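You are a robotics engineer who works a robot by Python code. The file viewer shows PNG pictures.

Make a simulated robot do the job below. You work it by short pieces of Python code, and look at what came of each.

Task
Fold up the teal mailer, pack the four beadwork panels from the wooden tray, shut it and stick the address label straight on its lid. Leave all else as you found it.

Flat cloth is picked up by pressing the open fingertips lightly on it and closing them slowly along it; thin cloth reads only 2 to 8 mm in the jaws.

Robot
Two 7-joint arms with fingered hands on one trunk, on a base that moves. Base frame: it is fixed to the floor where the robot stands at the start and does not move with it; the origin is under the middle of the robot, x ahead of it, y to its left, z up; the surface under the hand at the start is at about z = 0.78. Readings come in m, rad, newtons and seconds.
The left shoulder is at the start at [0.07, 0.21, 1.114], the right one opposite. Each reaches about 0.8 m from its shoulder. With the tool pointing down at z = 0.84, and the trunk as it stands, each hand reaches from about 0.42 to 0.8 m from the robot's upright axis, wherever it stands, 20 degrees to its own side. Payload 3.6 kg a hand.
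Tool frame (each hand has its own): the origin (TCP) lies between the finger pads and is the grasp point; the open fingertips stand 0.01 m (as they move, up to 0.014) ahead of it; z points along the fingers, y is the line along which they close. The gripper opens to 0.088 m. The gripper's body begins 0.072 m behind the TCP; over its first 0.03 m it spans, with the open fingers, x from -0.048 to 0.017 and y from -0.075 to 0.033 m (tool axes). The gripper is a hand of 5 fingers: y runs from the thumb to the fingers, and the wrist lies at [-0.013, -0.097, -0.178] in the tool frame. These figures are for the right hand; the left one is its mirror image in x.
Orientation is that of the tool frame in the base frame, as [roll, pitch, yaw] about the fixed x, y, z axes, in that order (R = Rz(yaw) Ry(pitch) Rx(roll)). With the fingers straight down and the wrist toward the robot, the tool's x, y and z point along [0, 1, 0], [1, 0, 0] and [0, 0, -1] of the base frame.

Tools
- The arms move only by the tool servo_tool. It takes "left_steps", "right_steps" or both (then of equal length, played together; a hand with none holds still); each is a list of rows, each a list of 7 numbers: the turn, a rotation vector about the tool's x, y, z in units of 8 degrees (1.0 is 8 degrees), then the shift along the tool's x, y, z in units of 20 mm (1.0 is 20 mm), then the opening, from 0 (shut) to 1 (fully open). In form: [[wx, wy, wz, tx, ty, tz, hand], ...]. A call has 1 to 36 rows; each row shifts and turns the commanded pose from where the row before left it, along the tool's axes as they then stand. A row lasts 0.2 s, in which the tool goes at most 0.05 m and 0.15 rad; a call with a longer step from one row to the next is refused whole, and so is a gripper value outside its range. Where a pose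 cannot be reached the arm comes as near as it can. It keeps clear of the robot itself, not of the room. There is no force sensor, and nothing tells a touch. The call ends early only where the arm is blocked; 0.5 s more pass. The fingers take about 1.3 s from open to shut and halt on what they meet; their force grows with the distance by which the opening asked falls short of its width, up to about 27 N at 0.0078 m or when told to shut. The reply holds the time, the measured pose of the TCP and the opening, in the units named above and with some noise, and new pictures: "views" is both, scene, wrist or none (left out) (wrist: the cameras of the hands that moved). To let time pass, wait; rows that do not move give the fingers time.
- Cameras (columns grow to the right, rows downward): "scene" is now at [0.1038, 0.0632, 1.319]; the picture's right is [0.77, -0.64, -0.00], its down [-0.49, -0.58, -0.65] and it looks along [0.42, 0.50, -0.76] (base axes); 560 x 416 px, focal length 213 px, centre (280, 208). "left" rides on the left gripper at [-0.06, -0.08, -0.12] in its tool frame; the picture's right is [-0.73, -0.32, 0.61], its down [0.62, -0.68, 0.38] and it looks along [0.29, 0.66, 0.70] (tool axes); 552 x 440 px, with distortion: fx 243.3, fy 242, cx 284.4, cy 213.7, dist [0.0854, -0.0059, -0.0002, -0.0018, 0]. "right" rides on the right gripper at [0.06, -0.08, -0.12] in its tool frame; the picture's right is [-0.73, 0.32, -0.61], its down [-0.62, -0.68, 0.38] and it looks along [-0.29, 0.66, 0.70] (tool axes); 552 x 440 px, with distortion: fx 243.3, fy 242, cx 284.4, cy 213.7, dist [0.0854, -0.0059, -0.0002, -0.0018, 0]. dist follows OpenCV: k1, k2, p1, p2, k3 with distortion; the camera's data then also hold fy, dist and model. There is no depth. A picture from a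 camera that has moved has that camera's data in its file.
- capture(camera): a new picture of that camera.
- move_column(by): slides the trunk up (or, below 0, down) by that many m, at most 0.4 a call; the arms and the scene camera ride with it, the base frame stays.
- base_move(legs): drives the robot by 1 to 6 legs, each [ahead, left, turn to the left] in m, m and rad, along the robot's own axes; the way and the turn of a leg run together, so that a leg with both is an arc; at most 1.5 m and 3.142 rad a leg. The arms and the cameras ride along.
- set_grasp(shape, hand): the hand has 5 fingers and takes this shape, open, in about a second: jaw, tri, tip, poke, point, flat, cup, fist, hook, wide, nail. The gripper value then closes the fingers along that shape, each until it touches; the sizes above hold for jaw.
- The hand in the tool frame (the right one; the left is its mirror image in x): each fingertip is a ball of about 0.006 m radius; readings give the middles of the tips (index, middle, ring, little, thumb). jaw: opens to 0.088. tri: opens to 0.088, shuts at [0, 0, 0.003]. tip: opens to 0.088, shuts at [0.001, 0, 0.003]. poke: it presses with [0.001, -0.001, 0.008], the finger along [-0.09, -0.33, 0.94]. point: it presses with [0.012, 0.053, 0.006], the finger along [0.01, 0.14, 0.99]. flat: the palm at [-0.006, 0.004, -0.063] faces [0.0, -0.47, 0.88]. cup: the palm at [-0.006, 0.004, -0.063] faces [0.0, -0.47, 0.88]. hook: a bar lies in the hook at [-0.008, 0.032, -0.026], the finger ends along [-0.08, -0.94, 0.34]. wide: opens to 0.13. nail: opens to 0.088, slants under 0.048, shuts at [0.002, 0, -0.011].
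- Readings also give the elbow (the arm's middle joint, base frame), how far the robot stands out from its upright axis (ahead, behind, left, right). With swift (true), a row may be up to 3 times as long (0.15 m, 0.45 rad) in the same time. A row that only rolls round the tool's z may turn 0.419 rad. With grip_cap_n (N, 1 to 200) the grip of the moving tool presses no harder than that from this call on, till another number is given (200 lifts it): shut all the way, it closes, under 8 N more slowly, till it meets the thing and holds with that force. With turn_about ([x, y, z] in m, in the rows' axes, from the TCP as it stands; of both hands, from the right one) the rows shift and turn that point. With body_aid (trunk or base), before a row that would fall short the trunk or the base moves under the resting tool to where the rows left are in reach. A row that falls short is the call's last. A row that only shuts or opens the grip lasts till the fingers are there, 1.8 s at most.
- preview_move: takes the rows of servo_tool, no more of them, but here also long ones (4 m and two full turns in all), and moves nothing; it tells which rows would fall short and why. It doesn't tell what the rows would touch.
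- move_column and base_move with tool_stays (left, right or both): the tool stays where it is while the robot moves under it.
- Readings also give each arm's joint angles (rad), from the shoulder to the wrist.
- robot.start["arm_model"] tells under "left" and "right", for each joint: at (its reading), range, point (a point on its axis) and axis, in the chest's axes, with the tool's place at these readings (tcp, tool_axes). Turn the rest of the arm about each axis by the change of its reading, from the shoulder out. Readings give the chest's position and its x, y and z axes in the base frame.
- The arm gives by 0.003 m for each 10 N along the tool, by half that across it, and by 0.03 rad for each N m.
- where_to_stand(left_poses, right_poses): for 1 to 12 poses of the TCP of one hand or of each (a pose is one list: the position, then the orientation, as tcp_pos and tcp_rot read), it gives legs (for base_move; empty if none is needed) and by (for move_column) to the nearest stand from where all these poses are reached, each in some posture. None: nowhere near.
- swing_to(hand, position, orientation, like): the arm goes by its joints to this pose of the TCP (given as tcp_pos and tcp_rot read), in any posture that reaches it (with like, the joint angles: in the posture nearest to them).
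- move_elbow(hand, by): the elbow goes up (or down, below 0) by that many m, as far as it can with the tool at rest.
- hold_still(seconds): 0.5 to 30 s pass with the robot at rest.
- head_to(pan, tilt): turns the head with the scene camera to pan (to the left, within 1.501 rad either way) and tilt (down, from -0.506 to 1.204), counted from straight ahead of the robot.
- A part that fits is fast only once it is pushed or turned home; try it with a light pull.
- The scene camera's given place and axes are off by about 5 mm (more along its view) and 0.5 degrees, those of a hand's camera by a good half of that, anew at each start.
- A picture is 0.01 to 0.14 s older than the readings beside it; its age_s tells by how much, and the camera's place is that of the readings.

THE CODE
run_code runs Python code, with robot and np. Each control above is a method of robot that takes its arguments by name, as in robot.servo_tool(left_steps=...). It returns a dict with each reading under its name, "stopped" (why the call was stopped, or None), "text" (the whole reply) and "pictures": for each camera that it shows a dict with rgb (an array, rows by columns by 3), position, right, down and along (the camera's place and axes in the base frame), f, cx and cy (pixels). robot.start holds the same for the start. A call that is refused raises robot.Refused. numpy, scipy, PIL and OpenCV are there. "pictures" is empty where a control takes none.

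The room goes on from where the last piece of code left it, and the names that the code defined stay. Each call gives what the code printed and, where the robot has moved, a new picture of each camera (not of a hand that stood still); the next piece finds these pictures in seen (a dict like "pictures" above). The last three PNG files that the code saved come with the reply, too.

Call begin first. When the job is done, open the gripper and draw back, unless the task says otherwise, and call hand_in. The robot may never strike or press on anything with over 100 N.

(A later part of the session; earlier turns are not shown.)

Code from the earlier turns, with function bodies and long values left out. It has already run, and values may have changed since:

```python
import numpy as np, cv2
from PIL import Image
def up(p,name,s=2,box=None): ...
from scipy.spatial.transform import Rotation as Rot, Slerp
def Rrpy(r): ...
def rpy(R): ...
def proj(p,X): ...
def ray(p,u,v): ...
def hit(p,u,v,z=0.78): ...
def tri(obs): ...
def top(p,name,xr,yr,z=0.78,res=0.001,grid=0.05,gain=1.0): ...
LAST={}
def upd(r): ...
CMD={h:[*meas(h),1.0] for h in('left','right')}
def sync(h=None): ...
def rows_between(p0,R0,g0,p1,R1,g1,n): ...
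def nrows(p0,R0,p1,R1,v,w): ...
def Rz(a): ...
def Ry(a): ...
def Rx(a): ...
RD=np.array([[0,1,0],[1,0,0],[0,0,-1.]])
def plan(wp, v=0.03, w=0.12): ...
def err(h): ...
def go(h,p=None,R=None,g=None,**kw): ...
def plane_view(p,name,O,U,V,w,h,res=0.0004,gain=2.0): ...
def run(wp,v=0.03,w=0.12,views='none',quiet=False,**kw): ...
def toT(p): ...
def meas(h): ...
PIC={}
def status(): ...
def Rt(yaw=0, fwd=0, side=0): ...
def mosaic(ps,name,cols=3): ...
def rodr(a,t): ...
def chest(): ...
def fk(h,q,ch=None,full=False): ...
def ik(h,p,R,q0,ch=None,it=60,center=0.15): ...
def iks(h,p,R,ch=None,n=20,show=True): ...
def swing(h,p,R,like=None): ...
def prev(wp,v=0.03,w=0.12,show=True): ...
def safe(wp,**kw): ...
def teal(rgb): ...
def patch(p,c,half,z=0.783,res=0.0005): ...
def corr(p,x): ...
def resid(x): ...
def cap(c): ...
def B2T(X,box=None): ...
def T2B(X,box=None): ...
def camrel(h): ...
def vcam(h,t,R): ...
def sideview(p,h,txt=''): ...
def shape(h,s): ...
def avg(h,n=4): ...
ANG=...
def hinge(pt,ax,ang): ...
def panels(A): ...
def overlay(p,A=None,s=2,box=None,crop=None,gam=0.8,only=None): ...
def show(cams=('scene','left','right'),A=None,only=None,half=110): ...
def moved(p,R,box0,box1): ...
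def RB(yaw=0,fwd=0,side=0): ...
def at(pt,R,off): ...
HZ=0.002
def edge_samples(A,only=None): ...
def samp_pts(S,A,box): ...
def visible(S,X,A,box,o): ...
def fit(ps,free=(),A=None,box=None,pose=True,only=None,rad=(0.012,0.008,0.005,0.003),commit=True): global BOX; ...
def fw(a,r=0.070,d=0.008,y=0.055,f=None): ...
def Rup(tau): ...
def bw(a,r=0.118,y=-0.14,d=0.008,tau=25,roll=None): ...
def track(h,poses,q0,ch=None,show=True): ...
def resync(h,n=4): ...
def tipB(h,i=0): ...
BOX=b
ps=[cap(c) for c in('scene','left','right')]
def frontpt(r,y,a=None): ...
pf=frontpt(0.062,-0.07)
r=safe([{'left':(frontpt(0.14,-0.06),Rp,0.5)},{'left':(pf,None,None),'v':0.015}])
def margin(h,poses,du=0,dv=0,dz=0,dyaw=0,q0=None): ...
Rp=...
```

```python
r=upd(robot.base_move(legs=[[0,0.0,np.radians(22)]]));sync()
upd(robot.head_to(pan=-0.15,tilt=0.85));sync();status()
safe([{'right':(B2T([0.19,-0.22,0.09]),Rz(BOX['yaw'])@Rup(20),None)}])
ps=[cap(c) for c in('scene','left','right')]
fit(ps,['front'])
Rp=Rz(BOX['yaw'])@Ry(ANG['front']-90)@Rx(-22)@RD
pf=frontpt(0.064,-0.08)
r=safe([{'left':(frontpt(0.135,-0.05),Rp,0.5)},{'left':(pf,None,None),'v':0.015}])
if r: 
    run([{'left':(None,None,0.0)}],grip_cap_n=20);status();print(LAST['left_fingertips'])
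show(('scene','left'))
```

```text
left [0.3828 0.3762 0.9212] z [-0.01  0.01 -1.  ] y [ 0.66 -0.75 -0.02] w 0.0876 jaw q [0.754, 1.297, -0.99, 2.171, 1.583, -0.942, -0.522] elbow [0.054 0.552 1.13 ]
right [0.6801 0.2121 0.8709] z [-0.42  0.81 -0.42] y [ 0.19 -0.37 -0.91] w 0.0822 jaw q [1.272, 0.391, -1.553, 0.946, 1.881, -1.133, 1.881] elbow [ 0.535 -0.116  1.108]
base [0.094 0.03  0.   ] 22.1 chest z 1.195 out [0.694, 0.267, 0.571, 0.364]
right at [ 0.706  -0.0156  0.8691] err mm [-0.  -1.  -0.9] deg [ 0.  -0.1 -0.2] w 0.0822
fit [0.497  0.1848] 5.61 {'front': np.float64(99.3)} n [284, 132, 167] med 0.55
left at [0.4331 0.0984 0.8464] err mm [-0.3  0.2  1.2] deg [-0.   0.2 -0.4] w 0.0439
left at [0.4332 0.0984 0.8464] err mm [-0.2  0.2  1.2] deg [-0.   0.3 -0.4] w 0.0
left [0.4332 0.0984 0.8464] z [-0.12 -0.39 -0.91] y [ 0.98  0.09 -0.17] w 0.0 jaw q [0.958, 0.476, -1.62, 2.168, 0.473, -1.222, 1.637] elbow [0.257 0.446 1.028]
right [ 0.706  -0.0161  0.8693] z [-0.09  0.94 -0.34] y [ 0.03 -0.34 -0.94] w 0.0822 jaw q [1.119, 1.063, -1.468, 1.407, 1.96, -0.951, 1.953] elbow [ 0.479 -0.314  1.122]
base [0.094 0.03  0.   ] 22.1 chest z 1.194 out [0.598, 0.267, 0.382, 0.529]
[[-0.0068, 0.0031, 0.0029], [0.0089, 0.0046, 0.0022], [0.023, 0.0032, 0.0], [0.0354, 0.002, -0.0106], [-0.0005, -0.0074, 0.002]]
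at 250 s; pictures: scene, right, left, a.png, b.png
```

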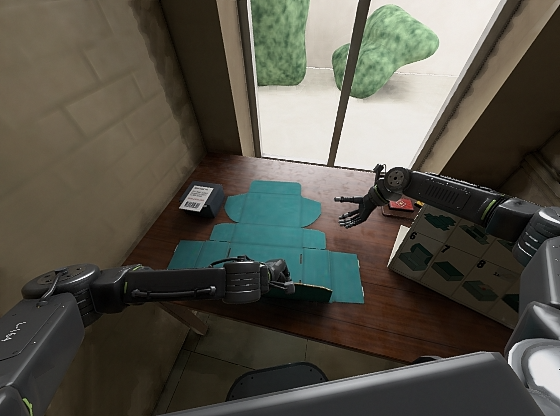

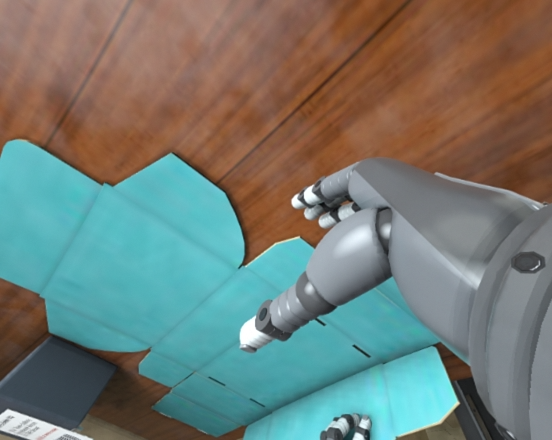

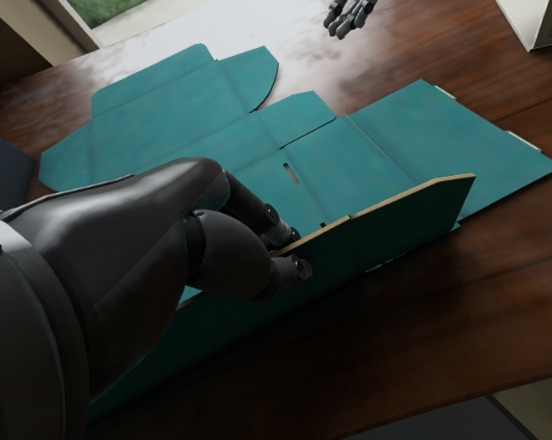

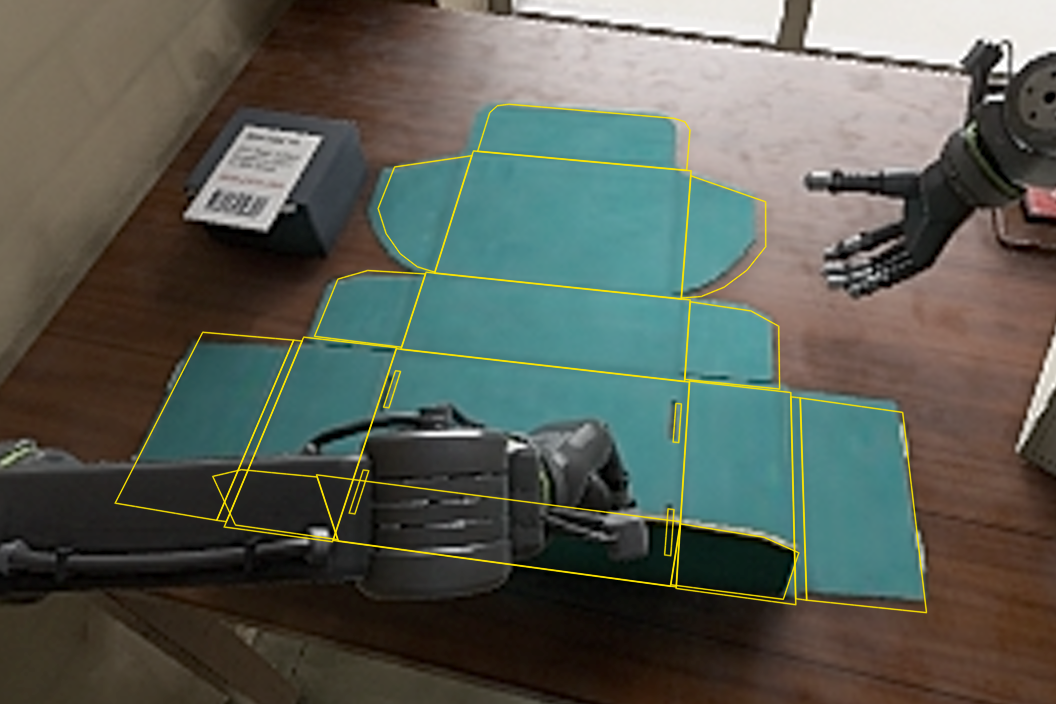

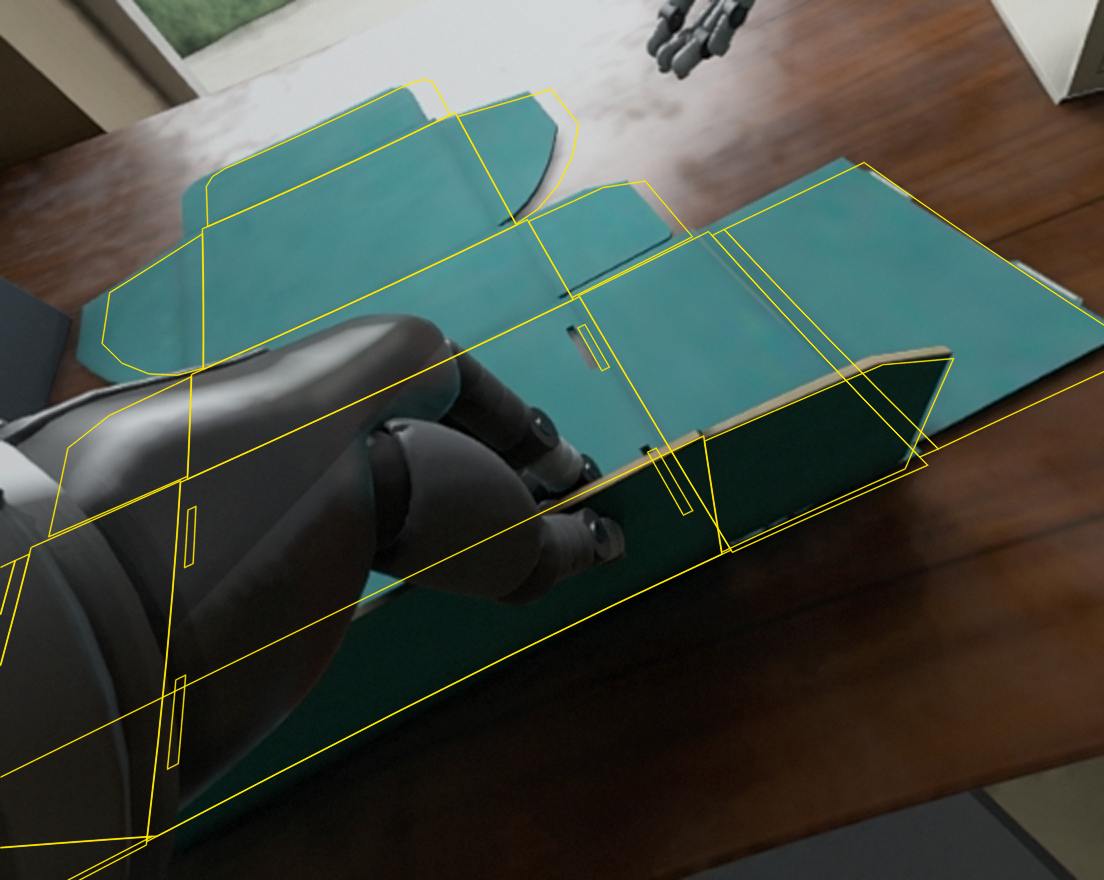

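```python
ps=[cap(c) for c in('scene','left','right')]
fit(ps,['front'],box=dict(c=BOX['c'],yaw=7.3))
B1=dict(c=np.array([0.497,0.155]),yaw=3.0)
p,R=moved(CMD['left'][0],CMD['left'][1],BOX,B1)
safe([{'left':(p+[0,0,0.003],R,None),'right':(CMD['right'][0]+[0,-0.04,0],None,None)}],v=0.005,w=0.02)
BOX=B1
ps=[cap(c) for c in('scene','left','right')]
fit(ps,['front'])
LP0=(CMD['left'][0].copy(),CMD['left'][1].copy())
def tipped(roll,pitch):
    piv=B2T([-0.082,0.25,0]);Q=Rz(BOX['yaw'])@Rx(-roll)@Ry(-pitch)@Rz(-BOX['yaw'])
    return piv+Q@(LP0[0]-piv),Q@LP0[1],None
safe([{'left':tipped(10,8)}],v=0.006,w=0.03)
show(only=[])
```

```text
fit [0.4929 0.186 ] 8.18 {'front': np.float64(97.2)} n [209, 113, 173] med 0.59
left at [0.4302 0.0747 0.8501] err mm [0.4 1.7 1.9] deg [ 0.  -0.   0.1] w 0.0
right at [ 0.7054 -0.0548  0.8695] err mm [-0.6 -0.2 -0.5] deg [ 0.1 -0.2 -0.2] w 0.0822
fit [0.4889 0.1625] 9.06 {'front': np.float64(98.3)} n [141, 106, 37] med 0.43
left at [0.4171 0.0881 0.9065] err mm [-0.7 -0.1  1.6] deg [-0.1 -0.1 -0.2] w 0.0
at 264 s; pictures: scene, right, left, a.png, b.png, c.png
```

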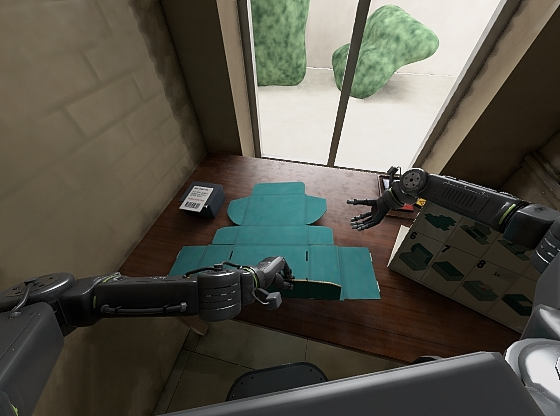

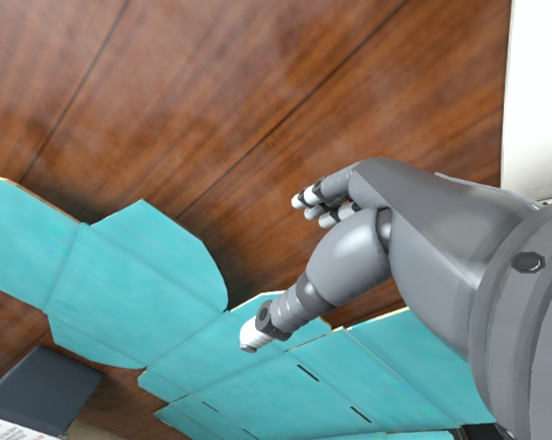

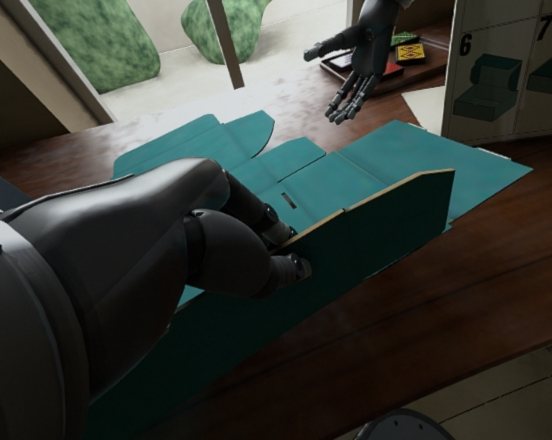

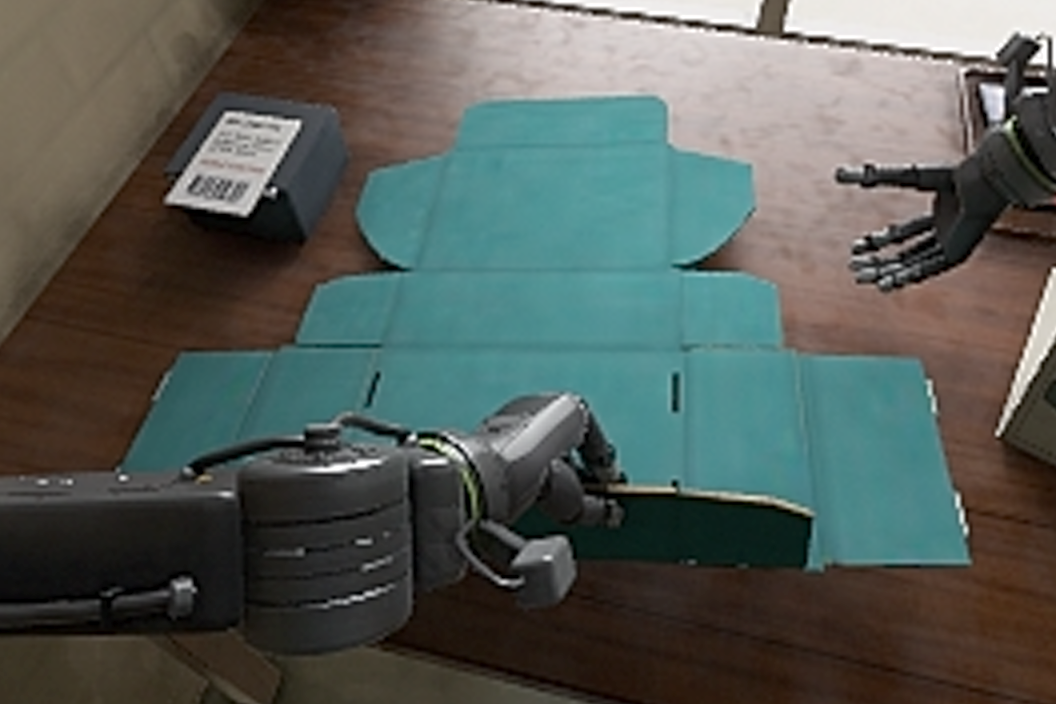

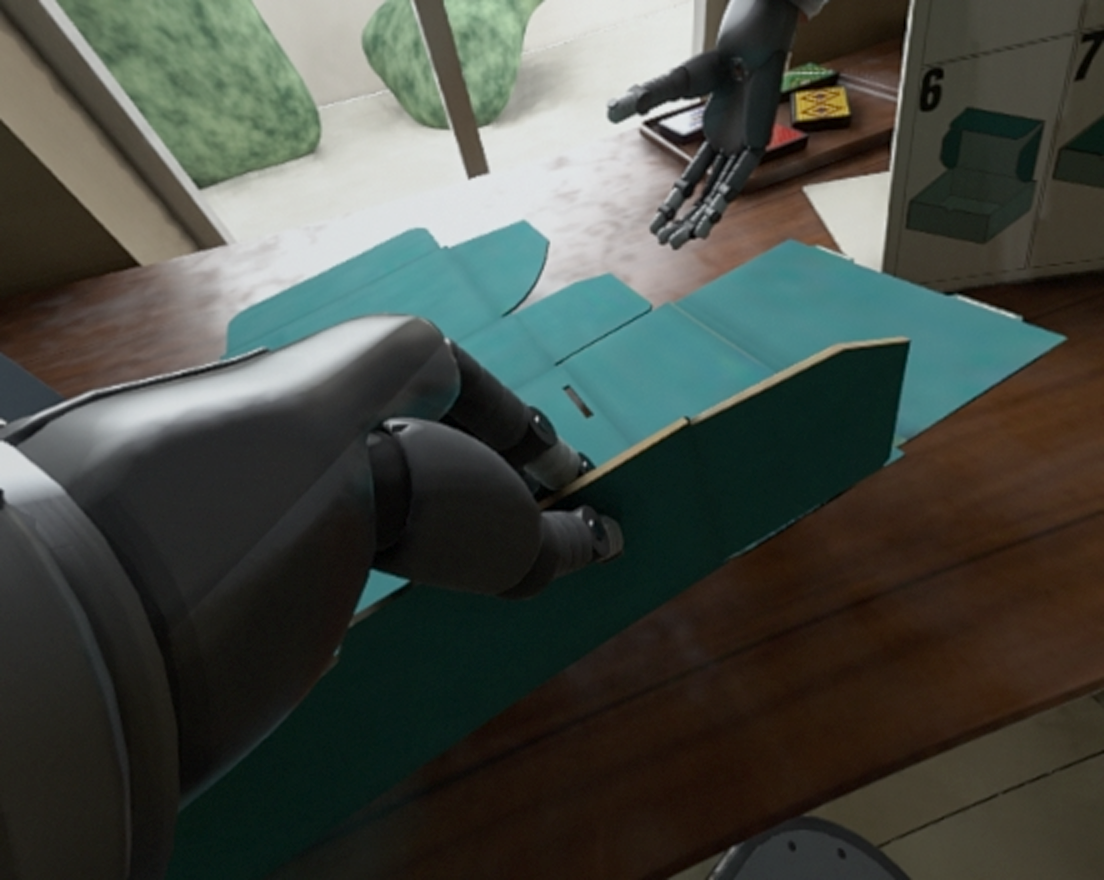

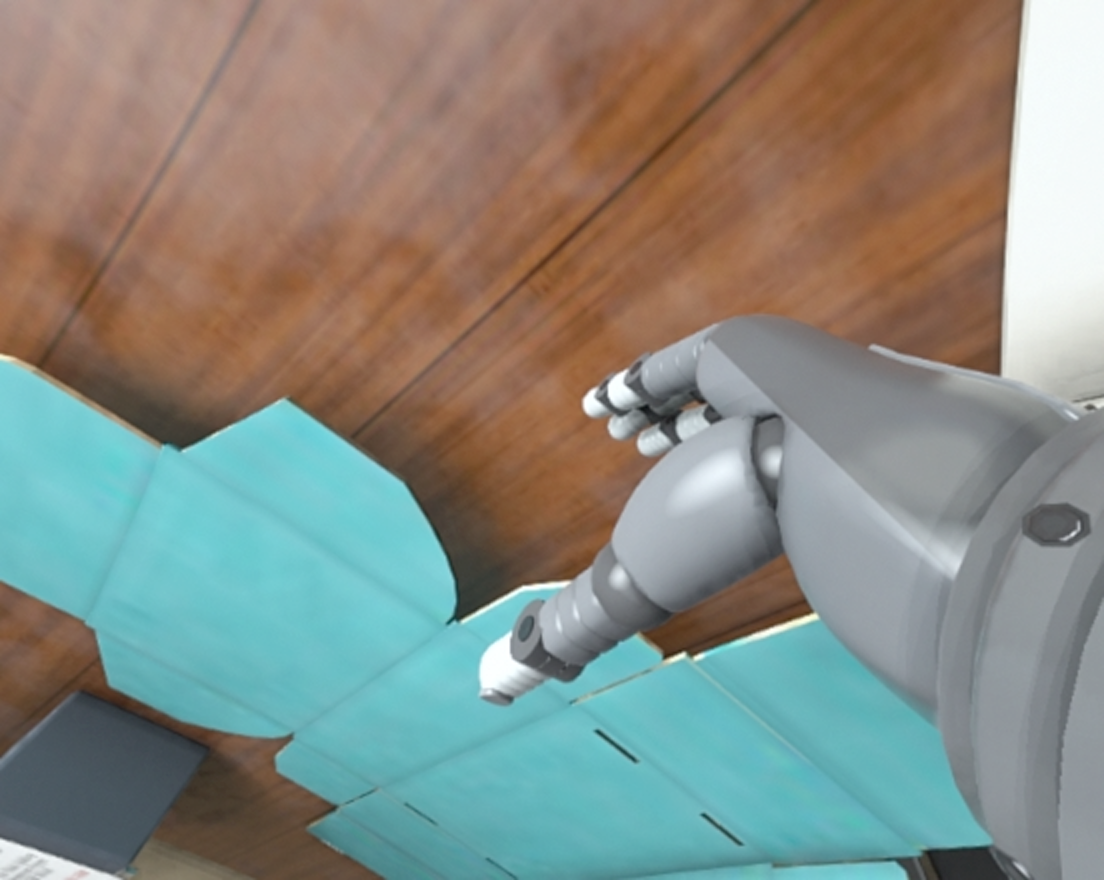

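```python
L=PIC['left'];Rr=PIC['right']
def t2(a,b,s=2): 
    X,e=tri([(L,(a[0]+.5)/s-.5,(a[1]+.5)/s-.5),(Rr,(b[0]+.5)/s-.5,(b[1]+.5)/s-.5)]);return np.round(X,4),e
print('dust near',t2((548,240),(403,482)))
print('dust far',t2((527,221),(287,398)))
print('notch',t2((500,318),(456,622)))
print('ear chamfer',t2((580,280),(527,586)))
print('side corner',t2((675,302),(686,652)))
print('inner corner',t2((790,239),(815,613)))
```

```text
dust near (array([0.7364, 0.0196, 0.8289]), [0.0019, 0.0019])
dust far (array([0.791 , 0.026 , 0.8246]), [0.0008, 0.0008])
notch (array([0.6554, 0.0812, 0.8221]), [0.0046, 0.0046])
ear chamfer (array([0.66  , 0.0166, 0.832 ]), [0.0014, 0.0014])
side corner (array([ 0.5898, -0.0252,  0.8403]), [0.0005, 0.0005])
inner corner (array([ 0.5937, -0.0961,  0.8549]), [0.0095, 0.0095])
at 264 s; pictures: none, as the robot has not moved
```

```python
BOX=dict(c=np.array([0.486,0.165]),yaw=8.5)
k=dict(r=0.135,d=HZ-0.012,tau=18)
p0,R0,_=bw(0,y=-0.225,**k)
r=safe([{'right':(p0+[0,0,0.04],R0,None)},{'right':(p0,R0,None),'v':0.01},{'right':bw(0,y=-0.135,**k),'v':0.01}])
Image.fromarray(overlay(cap('right'),None,2,only=[])).save('a.png')
if r:
    safe([{'left':(LP0[0]-[0,0,0.002],LP0[1],None)}],v=0.006,w=0.03)
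    Image.fromarray(overlay(cap('right'),None,2,only=[])).save('b.png')
    Image.fromarray(overlay(cap('scene'),None,4,only=[],crop=(150,150,420,330))).save('c.png')
```

```text
right at [0.7144 0.0752 0.8388] err mm [ 0.4 -0.6  0.2] deg [-0.2  0.2  0.1] w 0.0823
left at [0.4295 0.0736 0.8497] err mm [-0.4  0.6  3.5] deg [-0.1  0.2 -0.2] w 0.0
at 273 s; pictures: scene, right, left, a.png, b.png, c.png
```

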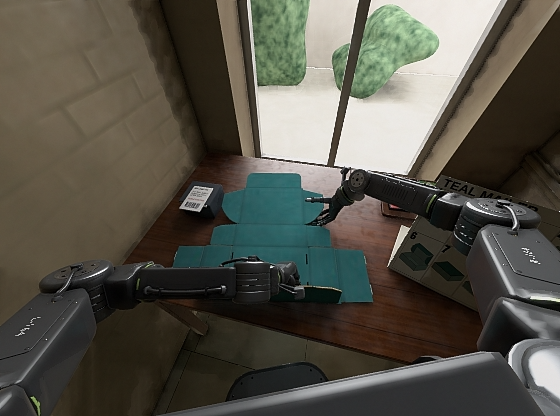

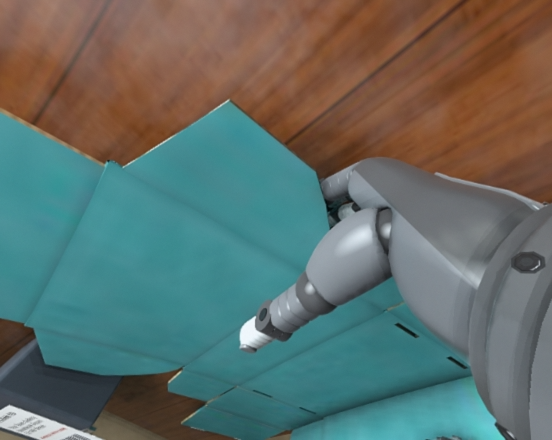

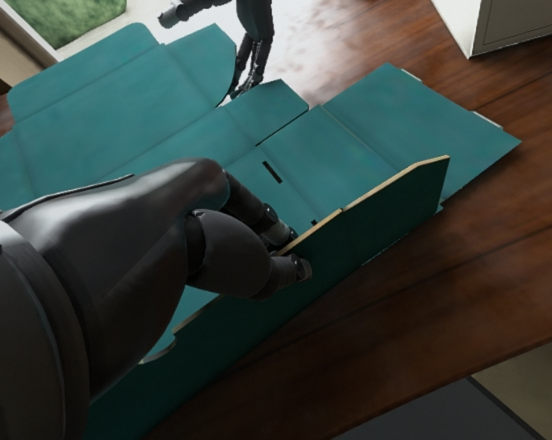

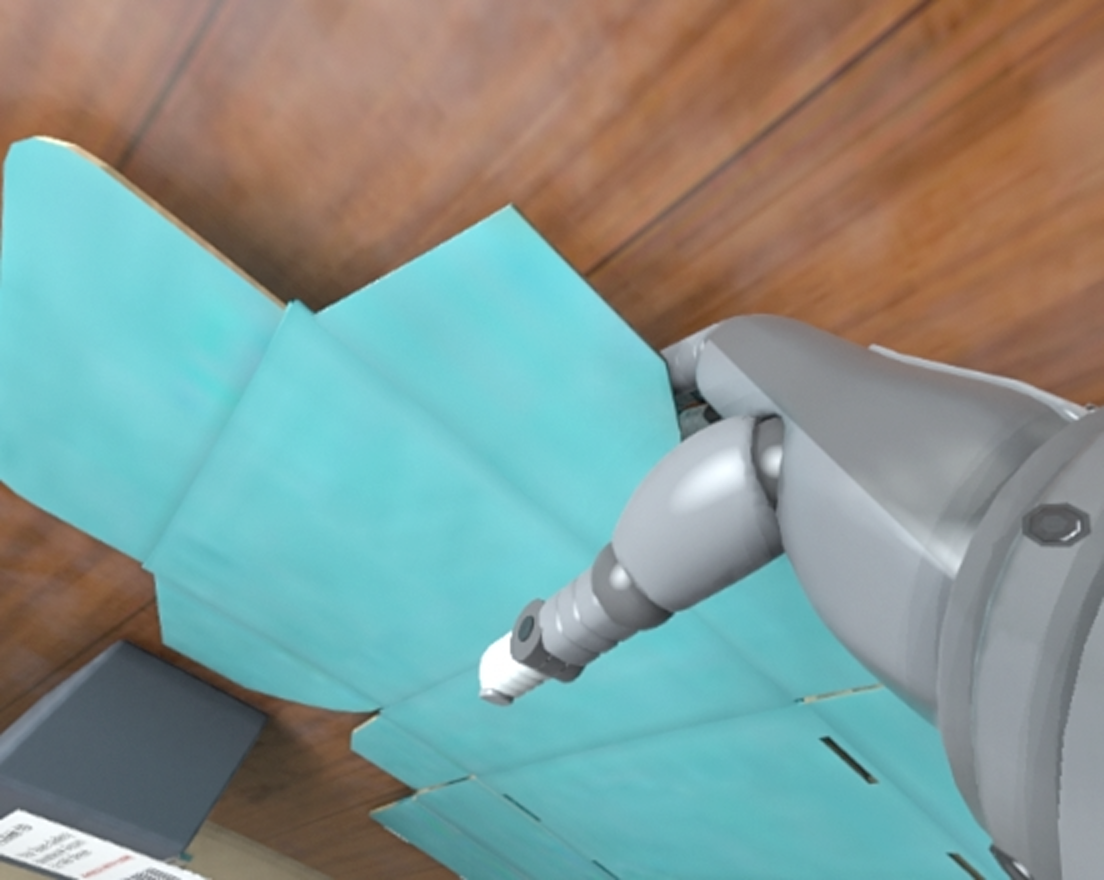

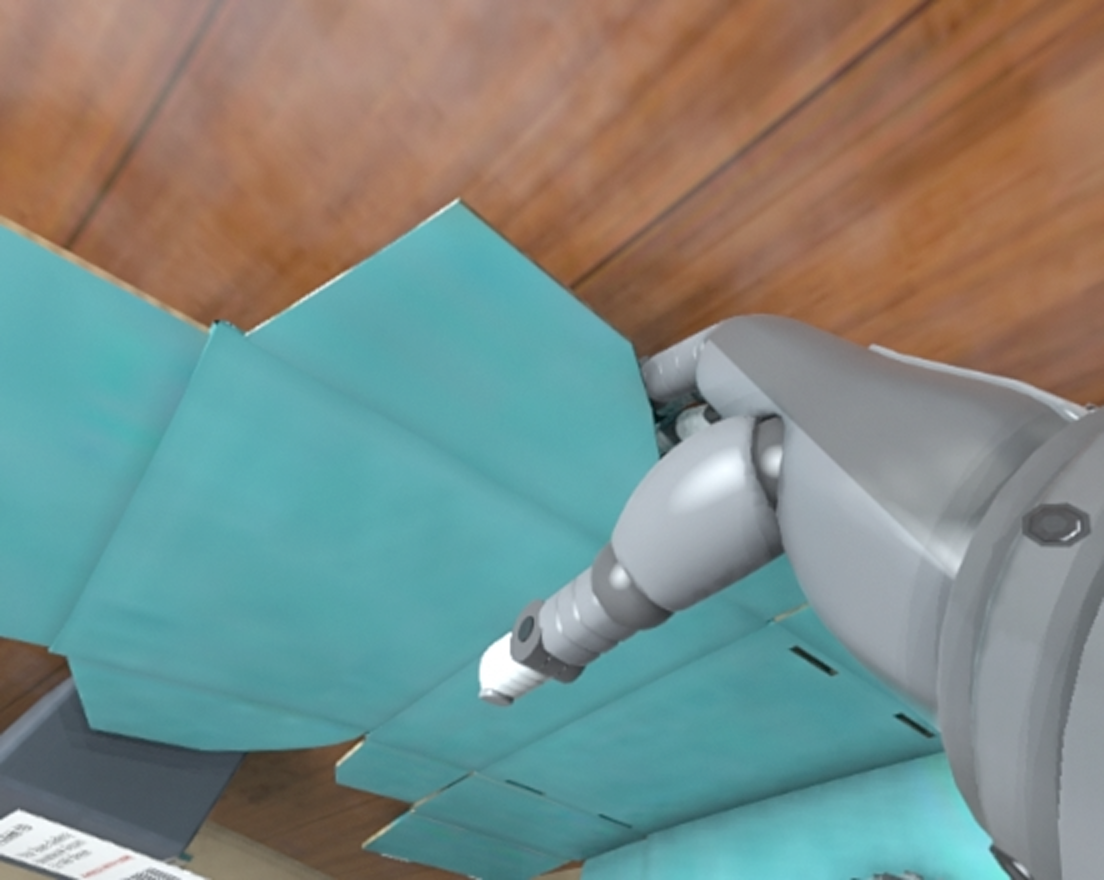

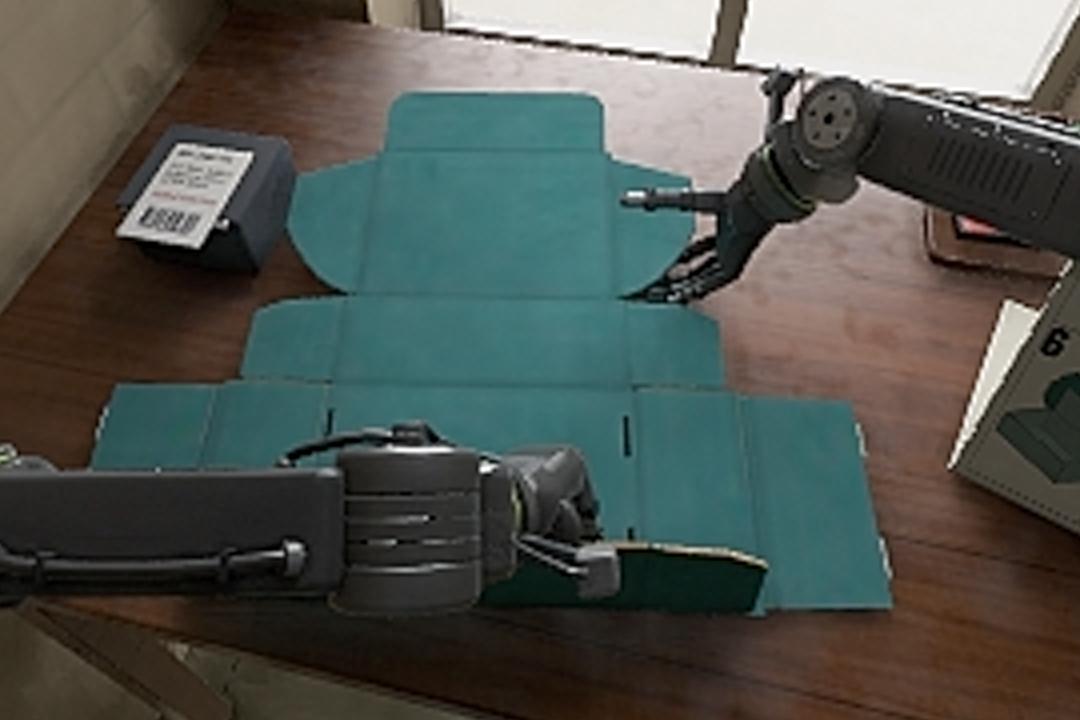

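```python
run([{'left':(None,None,0.5)}],grip_cap_n=200)
safe([{'left':(frontpt(0.14,-0.06),None,None),'v':0.015}])
ps=[cap(c) for c in('scene','left','right')]
fit(ps,['front','back','dustR','lid'],A={'back':8},box=dict(c=np.array([0.489,0.165]),yaw=10.5),rad=(0.02,0.012,0.008,0.005,0.003))
pH=B2T([0.0,0.03,0.0])
safe([{'left':(pH+[0,0,0.14],RB(-80,-1),1.0)},{'left':(pH+[0,0,0.035],None,None),'v':0.02},{'left':(pH+[0,0,0.004],None,None),'v':0.005}])
ps=[cap(c) for c in('scene','left','right')]
fit(ps,['front','back','dustR','lid'],A={'back':10},rad=(0.02,0.012,0.008,0.005,0.003))
status();show()
```

```text
left at [0.4294 0.0735 0.8497] err mm [-0.5  0.5  3.5] deg [-0.1  0.1 -0.4] w 0.0432
left at [0.4334 0.0975 0.9218] err mm [-0.4  1.   1.3] deg [-0.   0.1 -0.4] w 0.0437
fit [0.4867 0.1669] 13.62 {'front': np.float64(99.2), 'back': np.float64(2.9), 'dustR': np.float64(15.6), 'lid': np.float64(0.6)} n [183, 102, 65] med 0.55
left at [0.4795 0.1955 0.7915] err mm [-0.1 -0.5  7.5] deg [-0.9 -0.8  0.4] w 0.0807
fit [0.4868 0.1697] 13.26 {'front': np.float64(95.9), 'back': np.float64(6.1), 'dustR': np.float64(14.3), 'lid': np.float64(-0.0)} n [295, 42, 56] med 0.45
left [0.4795 0.1955 0.7915] z [ 0.01  0.   -1.  ] y [ 0.41 -0.91  0.  ] w 0.0807 jaw q [1.265, 0.562, -1.915, 1.735, 1.477, -0.508, -0.433] elbow [0.27  0.478 1.103]
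right [0.7124 0.0764 0.8386] z [-0.14  0.94 -0.31] y [ 0.04 -0.31 -0.95] w 0.0881 jaw q [1.122, 0.787, -1.506, 1.19, 1.972, -0.915, 1.929] elbow [ 0.511 -0.239  1.094]
base [0.094 0.03  0.   ] 22.1 chest z 1.1953 out [0.644, 0.267, 0.422, 0.47]
at 286 s; pictures: scene, right, left, a.png, b.png, c.png
```

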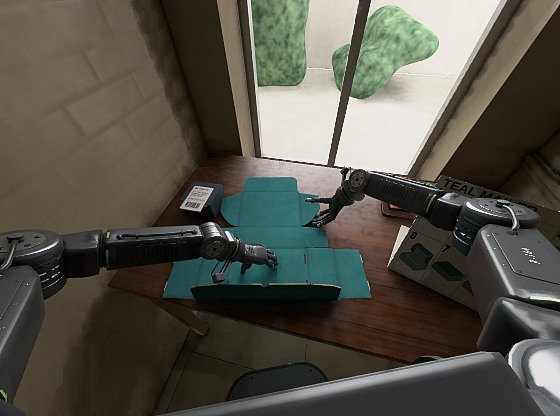

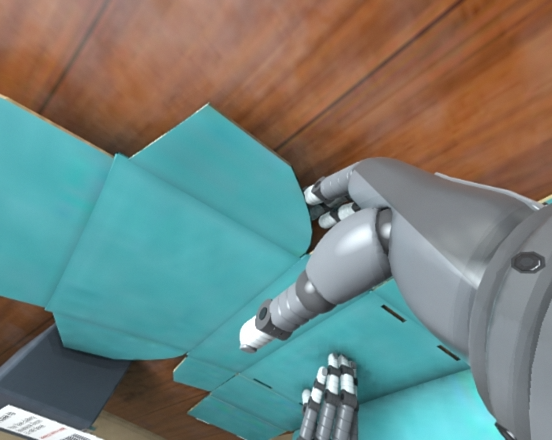

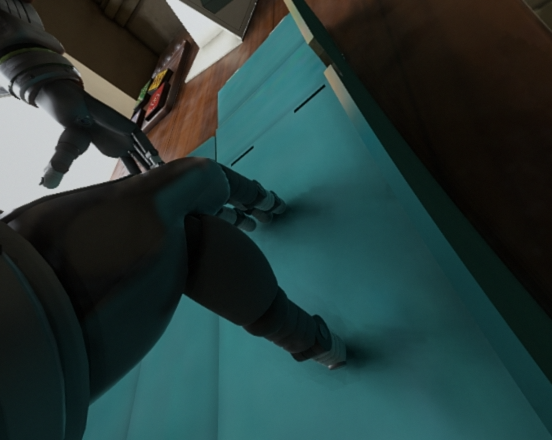

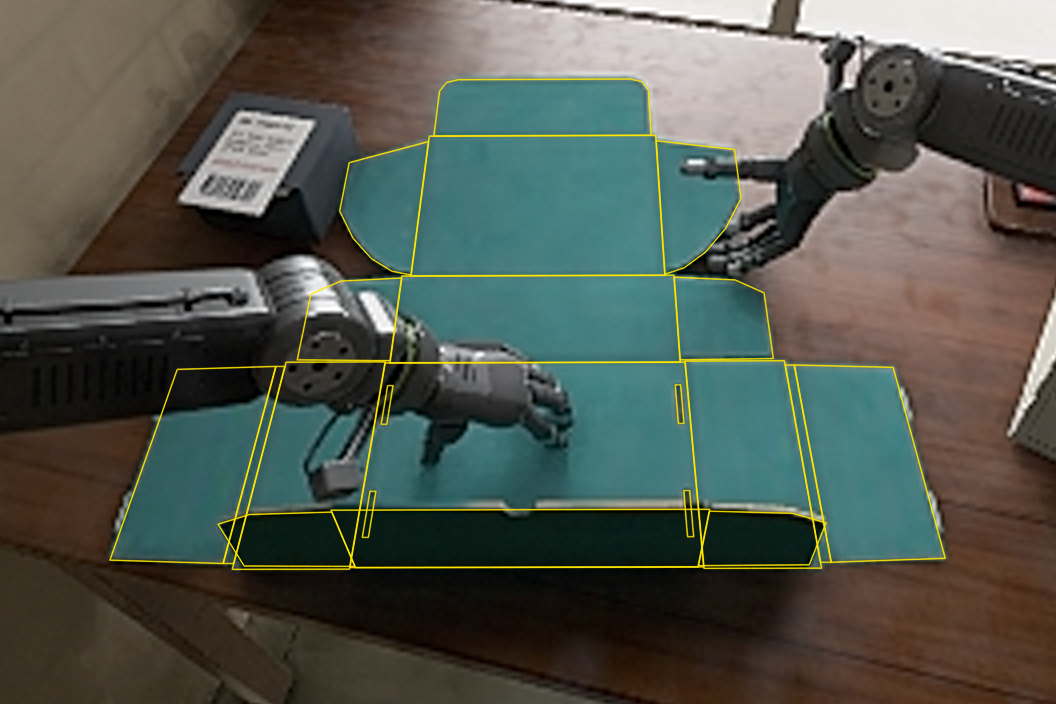

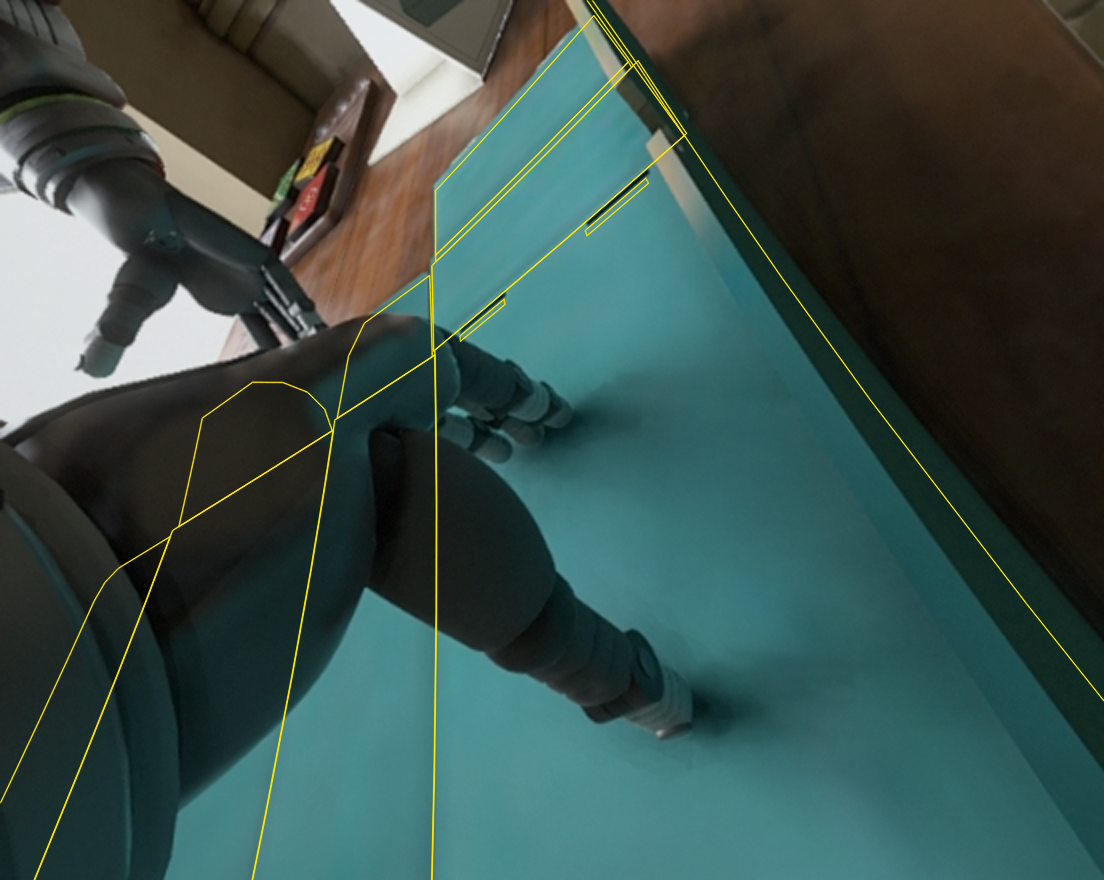

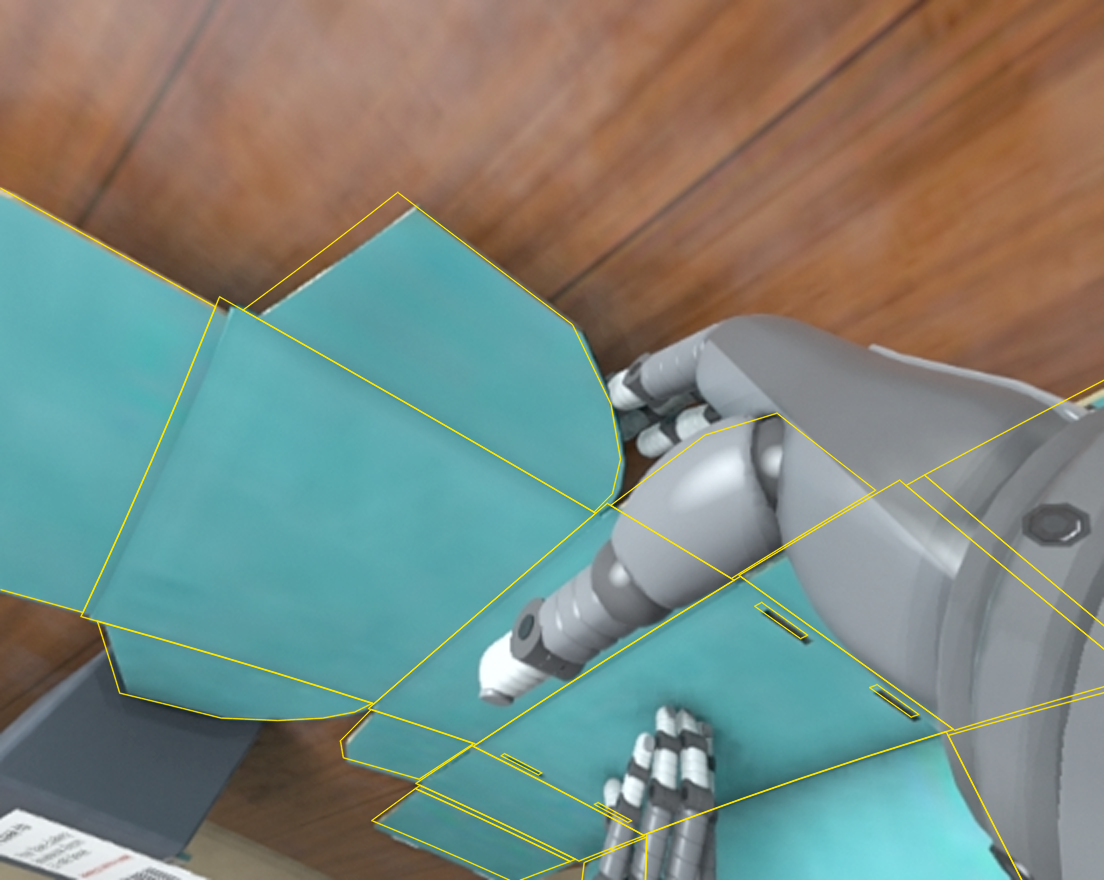

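```python
print(tipB('right'))
wp=[{'right':bw(0,r=0.133,y=-0.128,d=HZ-0.013,tau=15),'v':0.005}]
for a in range(15,51,5): wp.append({'right':bw(a,r=np.interp(a,[10,40],[0.133,0.125]),y=np.interp(a,[10,35],[-0.128,-0.108]),d=0.008,tau=np.interp(a,[10,35],[12,2])),'v':0.012})
safe(wp)
ps=[cap(c) for c in('scene','left','right')]
fit(ps,['front','back','dustR','lid'],A={'back':47,'lid':5,'dustR':5},rad=(0.02,0.012,0.008,0.005,0.003))
show()
```

```text
[ 0.20148449 -0.15648202  0.00904347]
right at [0.6355 0.0911 0.9006] err mm [-1.2 -2.6  0.5] deg [-0.3 -0.4 -0.5] w 0.0882
fit [0.4849 0.1705] 14.7 {'front': np.float64(96.1), 'back': np.float64(47.5), 'dustR': np.float64(28.0), 'lid': np.float64(4.2)} n [285, 115, 63] med 0.48
at 298 s; pictures: scene, right, a.png, b.png, c.png
```

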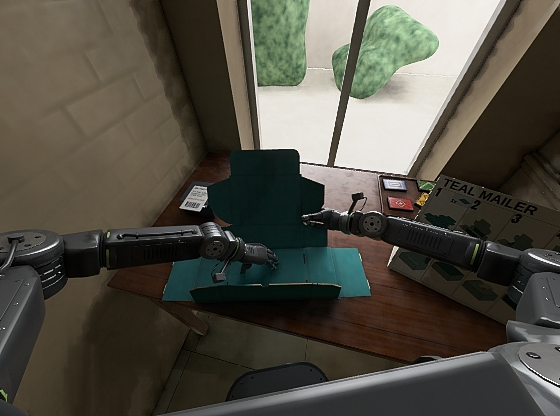

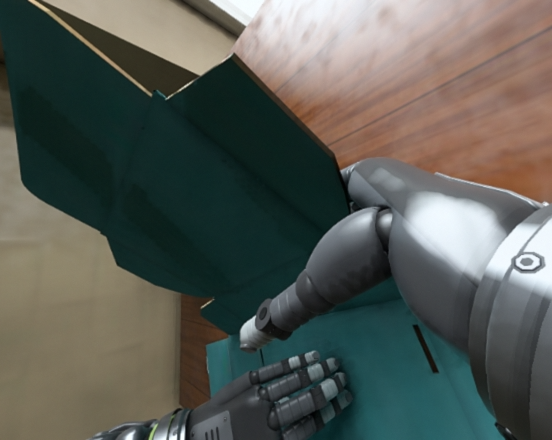

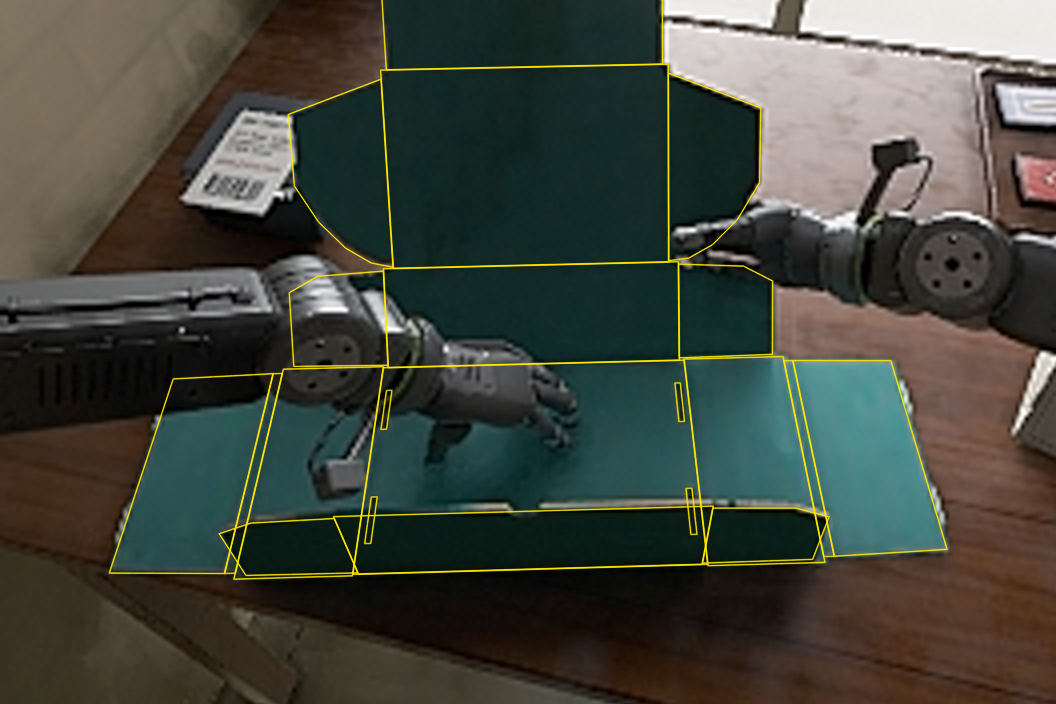

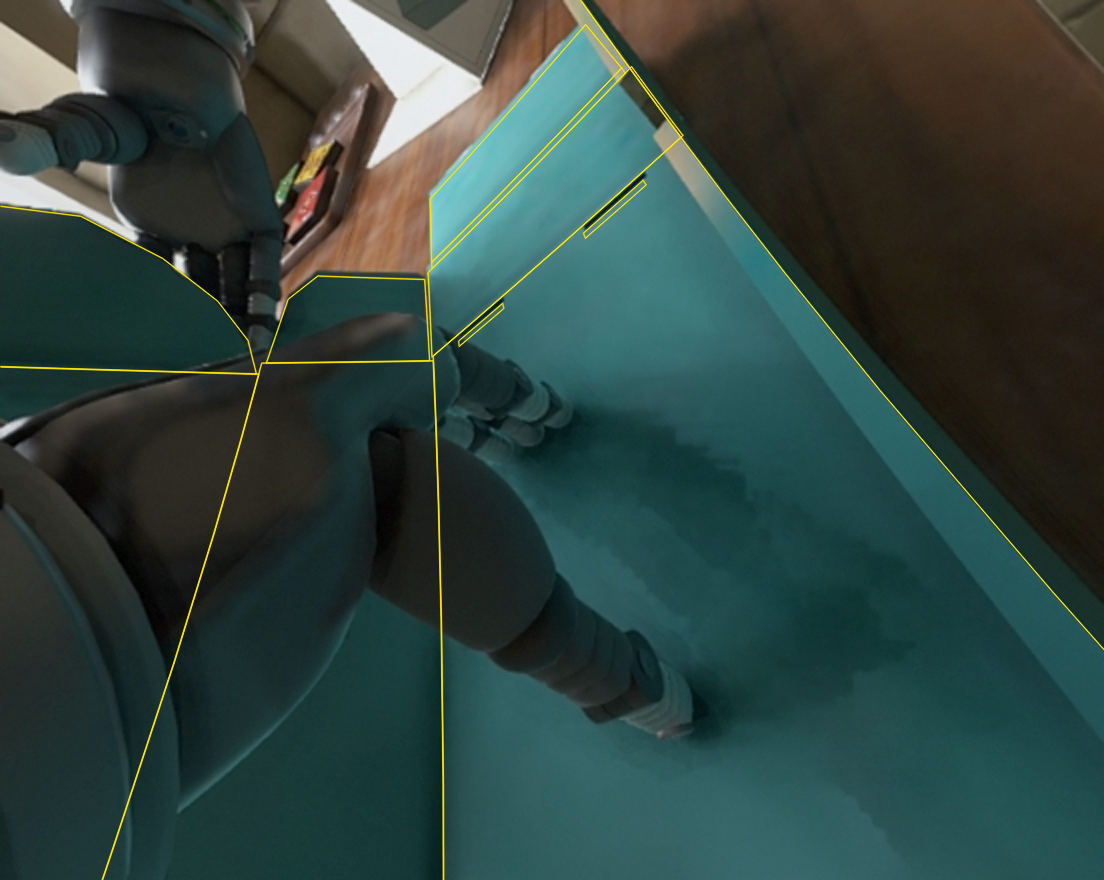

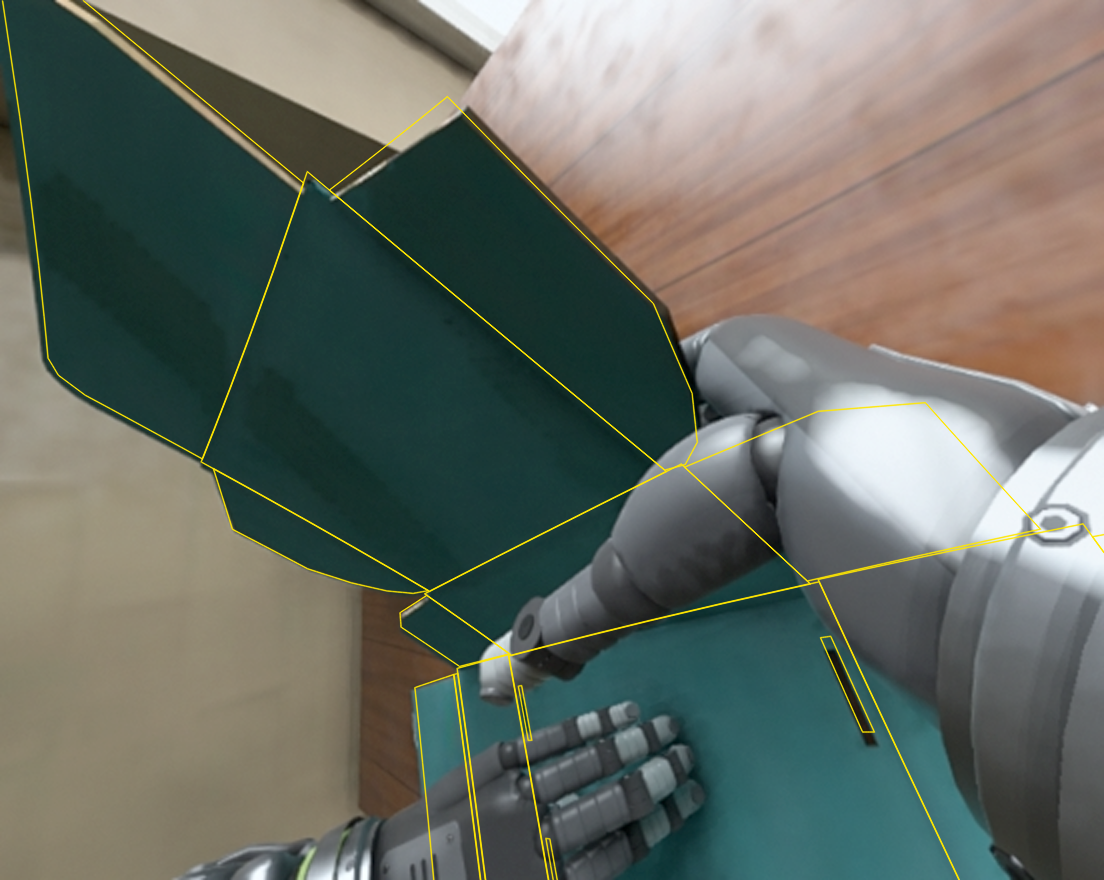

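```python
wp=[]
for a in list(range(55,91,5))+[94]: wp.append({'right':bw(a,r=0.122,y=-0.112,d=0.008,tau=np.interp(a,[50,70],[2,-8])),'v':0.012})
safe(wp)
ps=[cap(c) for c in('scene','left','right')]
fit(ps,['front','back','dustR','lid'],A={'back':90,'lid':7,'dustR':15},rad=(0.02,0.012,0.008,0.005,0.003))
status()
def show(cams=('scene','left','right'),A=None,only=None,half=140):
    for c,n in zip(cams,'abc'):
        p=cap(c)
        if c=='scene':
            u,v=proj(p,B2T([0.03,0,0.11]));u=int(np.clip(u,half*1.1,560-half*1.1));v=int(np.clip(v,half*0.85,416-half*0.85))
            Image.fromarray(overlay(p,A,4,crop=(u-half*1.1,v-half*0.85,u+half*1.1,v+half*0.85),only=only,gam=0.65)).save(n+'.png')
        else: Image.fromarray(overlay(p,A,2,only=only,gam=0.65)).save(n+'.png')
show(('scene','right'))
```

```text
right at [0.5492 0.0611 0.8984] err mm [ 0.4 -1.4  2.1] deg [-0.2 -0.5 -0.1] w 0.0875
fit [0.4853 0.171 ] 14.63 {'front': np.float64(96.9), 'back': np.float64(89.1), 'dustR': np.float64(20.4), 'lid': np.float64(7.4)} n [271, 108, 104] med 0.52
left [0.4801 0.1946 0.7916] z [ 0.01 -0.01 -1.  ] y [ 0.4  -0.92  0.01] w 0.0816 jaw q [1.264, 0.562, -1.911, 1.731, 1.491, -0.508, -0.45] elbow [0.27  0.478 1.101]
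right [0.5492 0.0611 0.8984] z [-0.38  0.92 -0.02] y [0.92 0.38 0.07] w 0.0875 jaw q [-0.162, 0.616, -0.204, 1.766, 2.323, -0.675, -0.293] elbow [ 0.295 -0.302  0.94 ]
base [0.094 0.03  0.   ] 22.1 chest z 1.1949 out [0.496, 0.267, 0.422, 0.456]
at 306 s; pictures: scene, right, a.png, b.png
```

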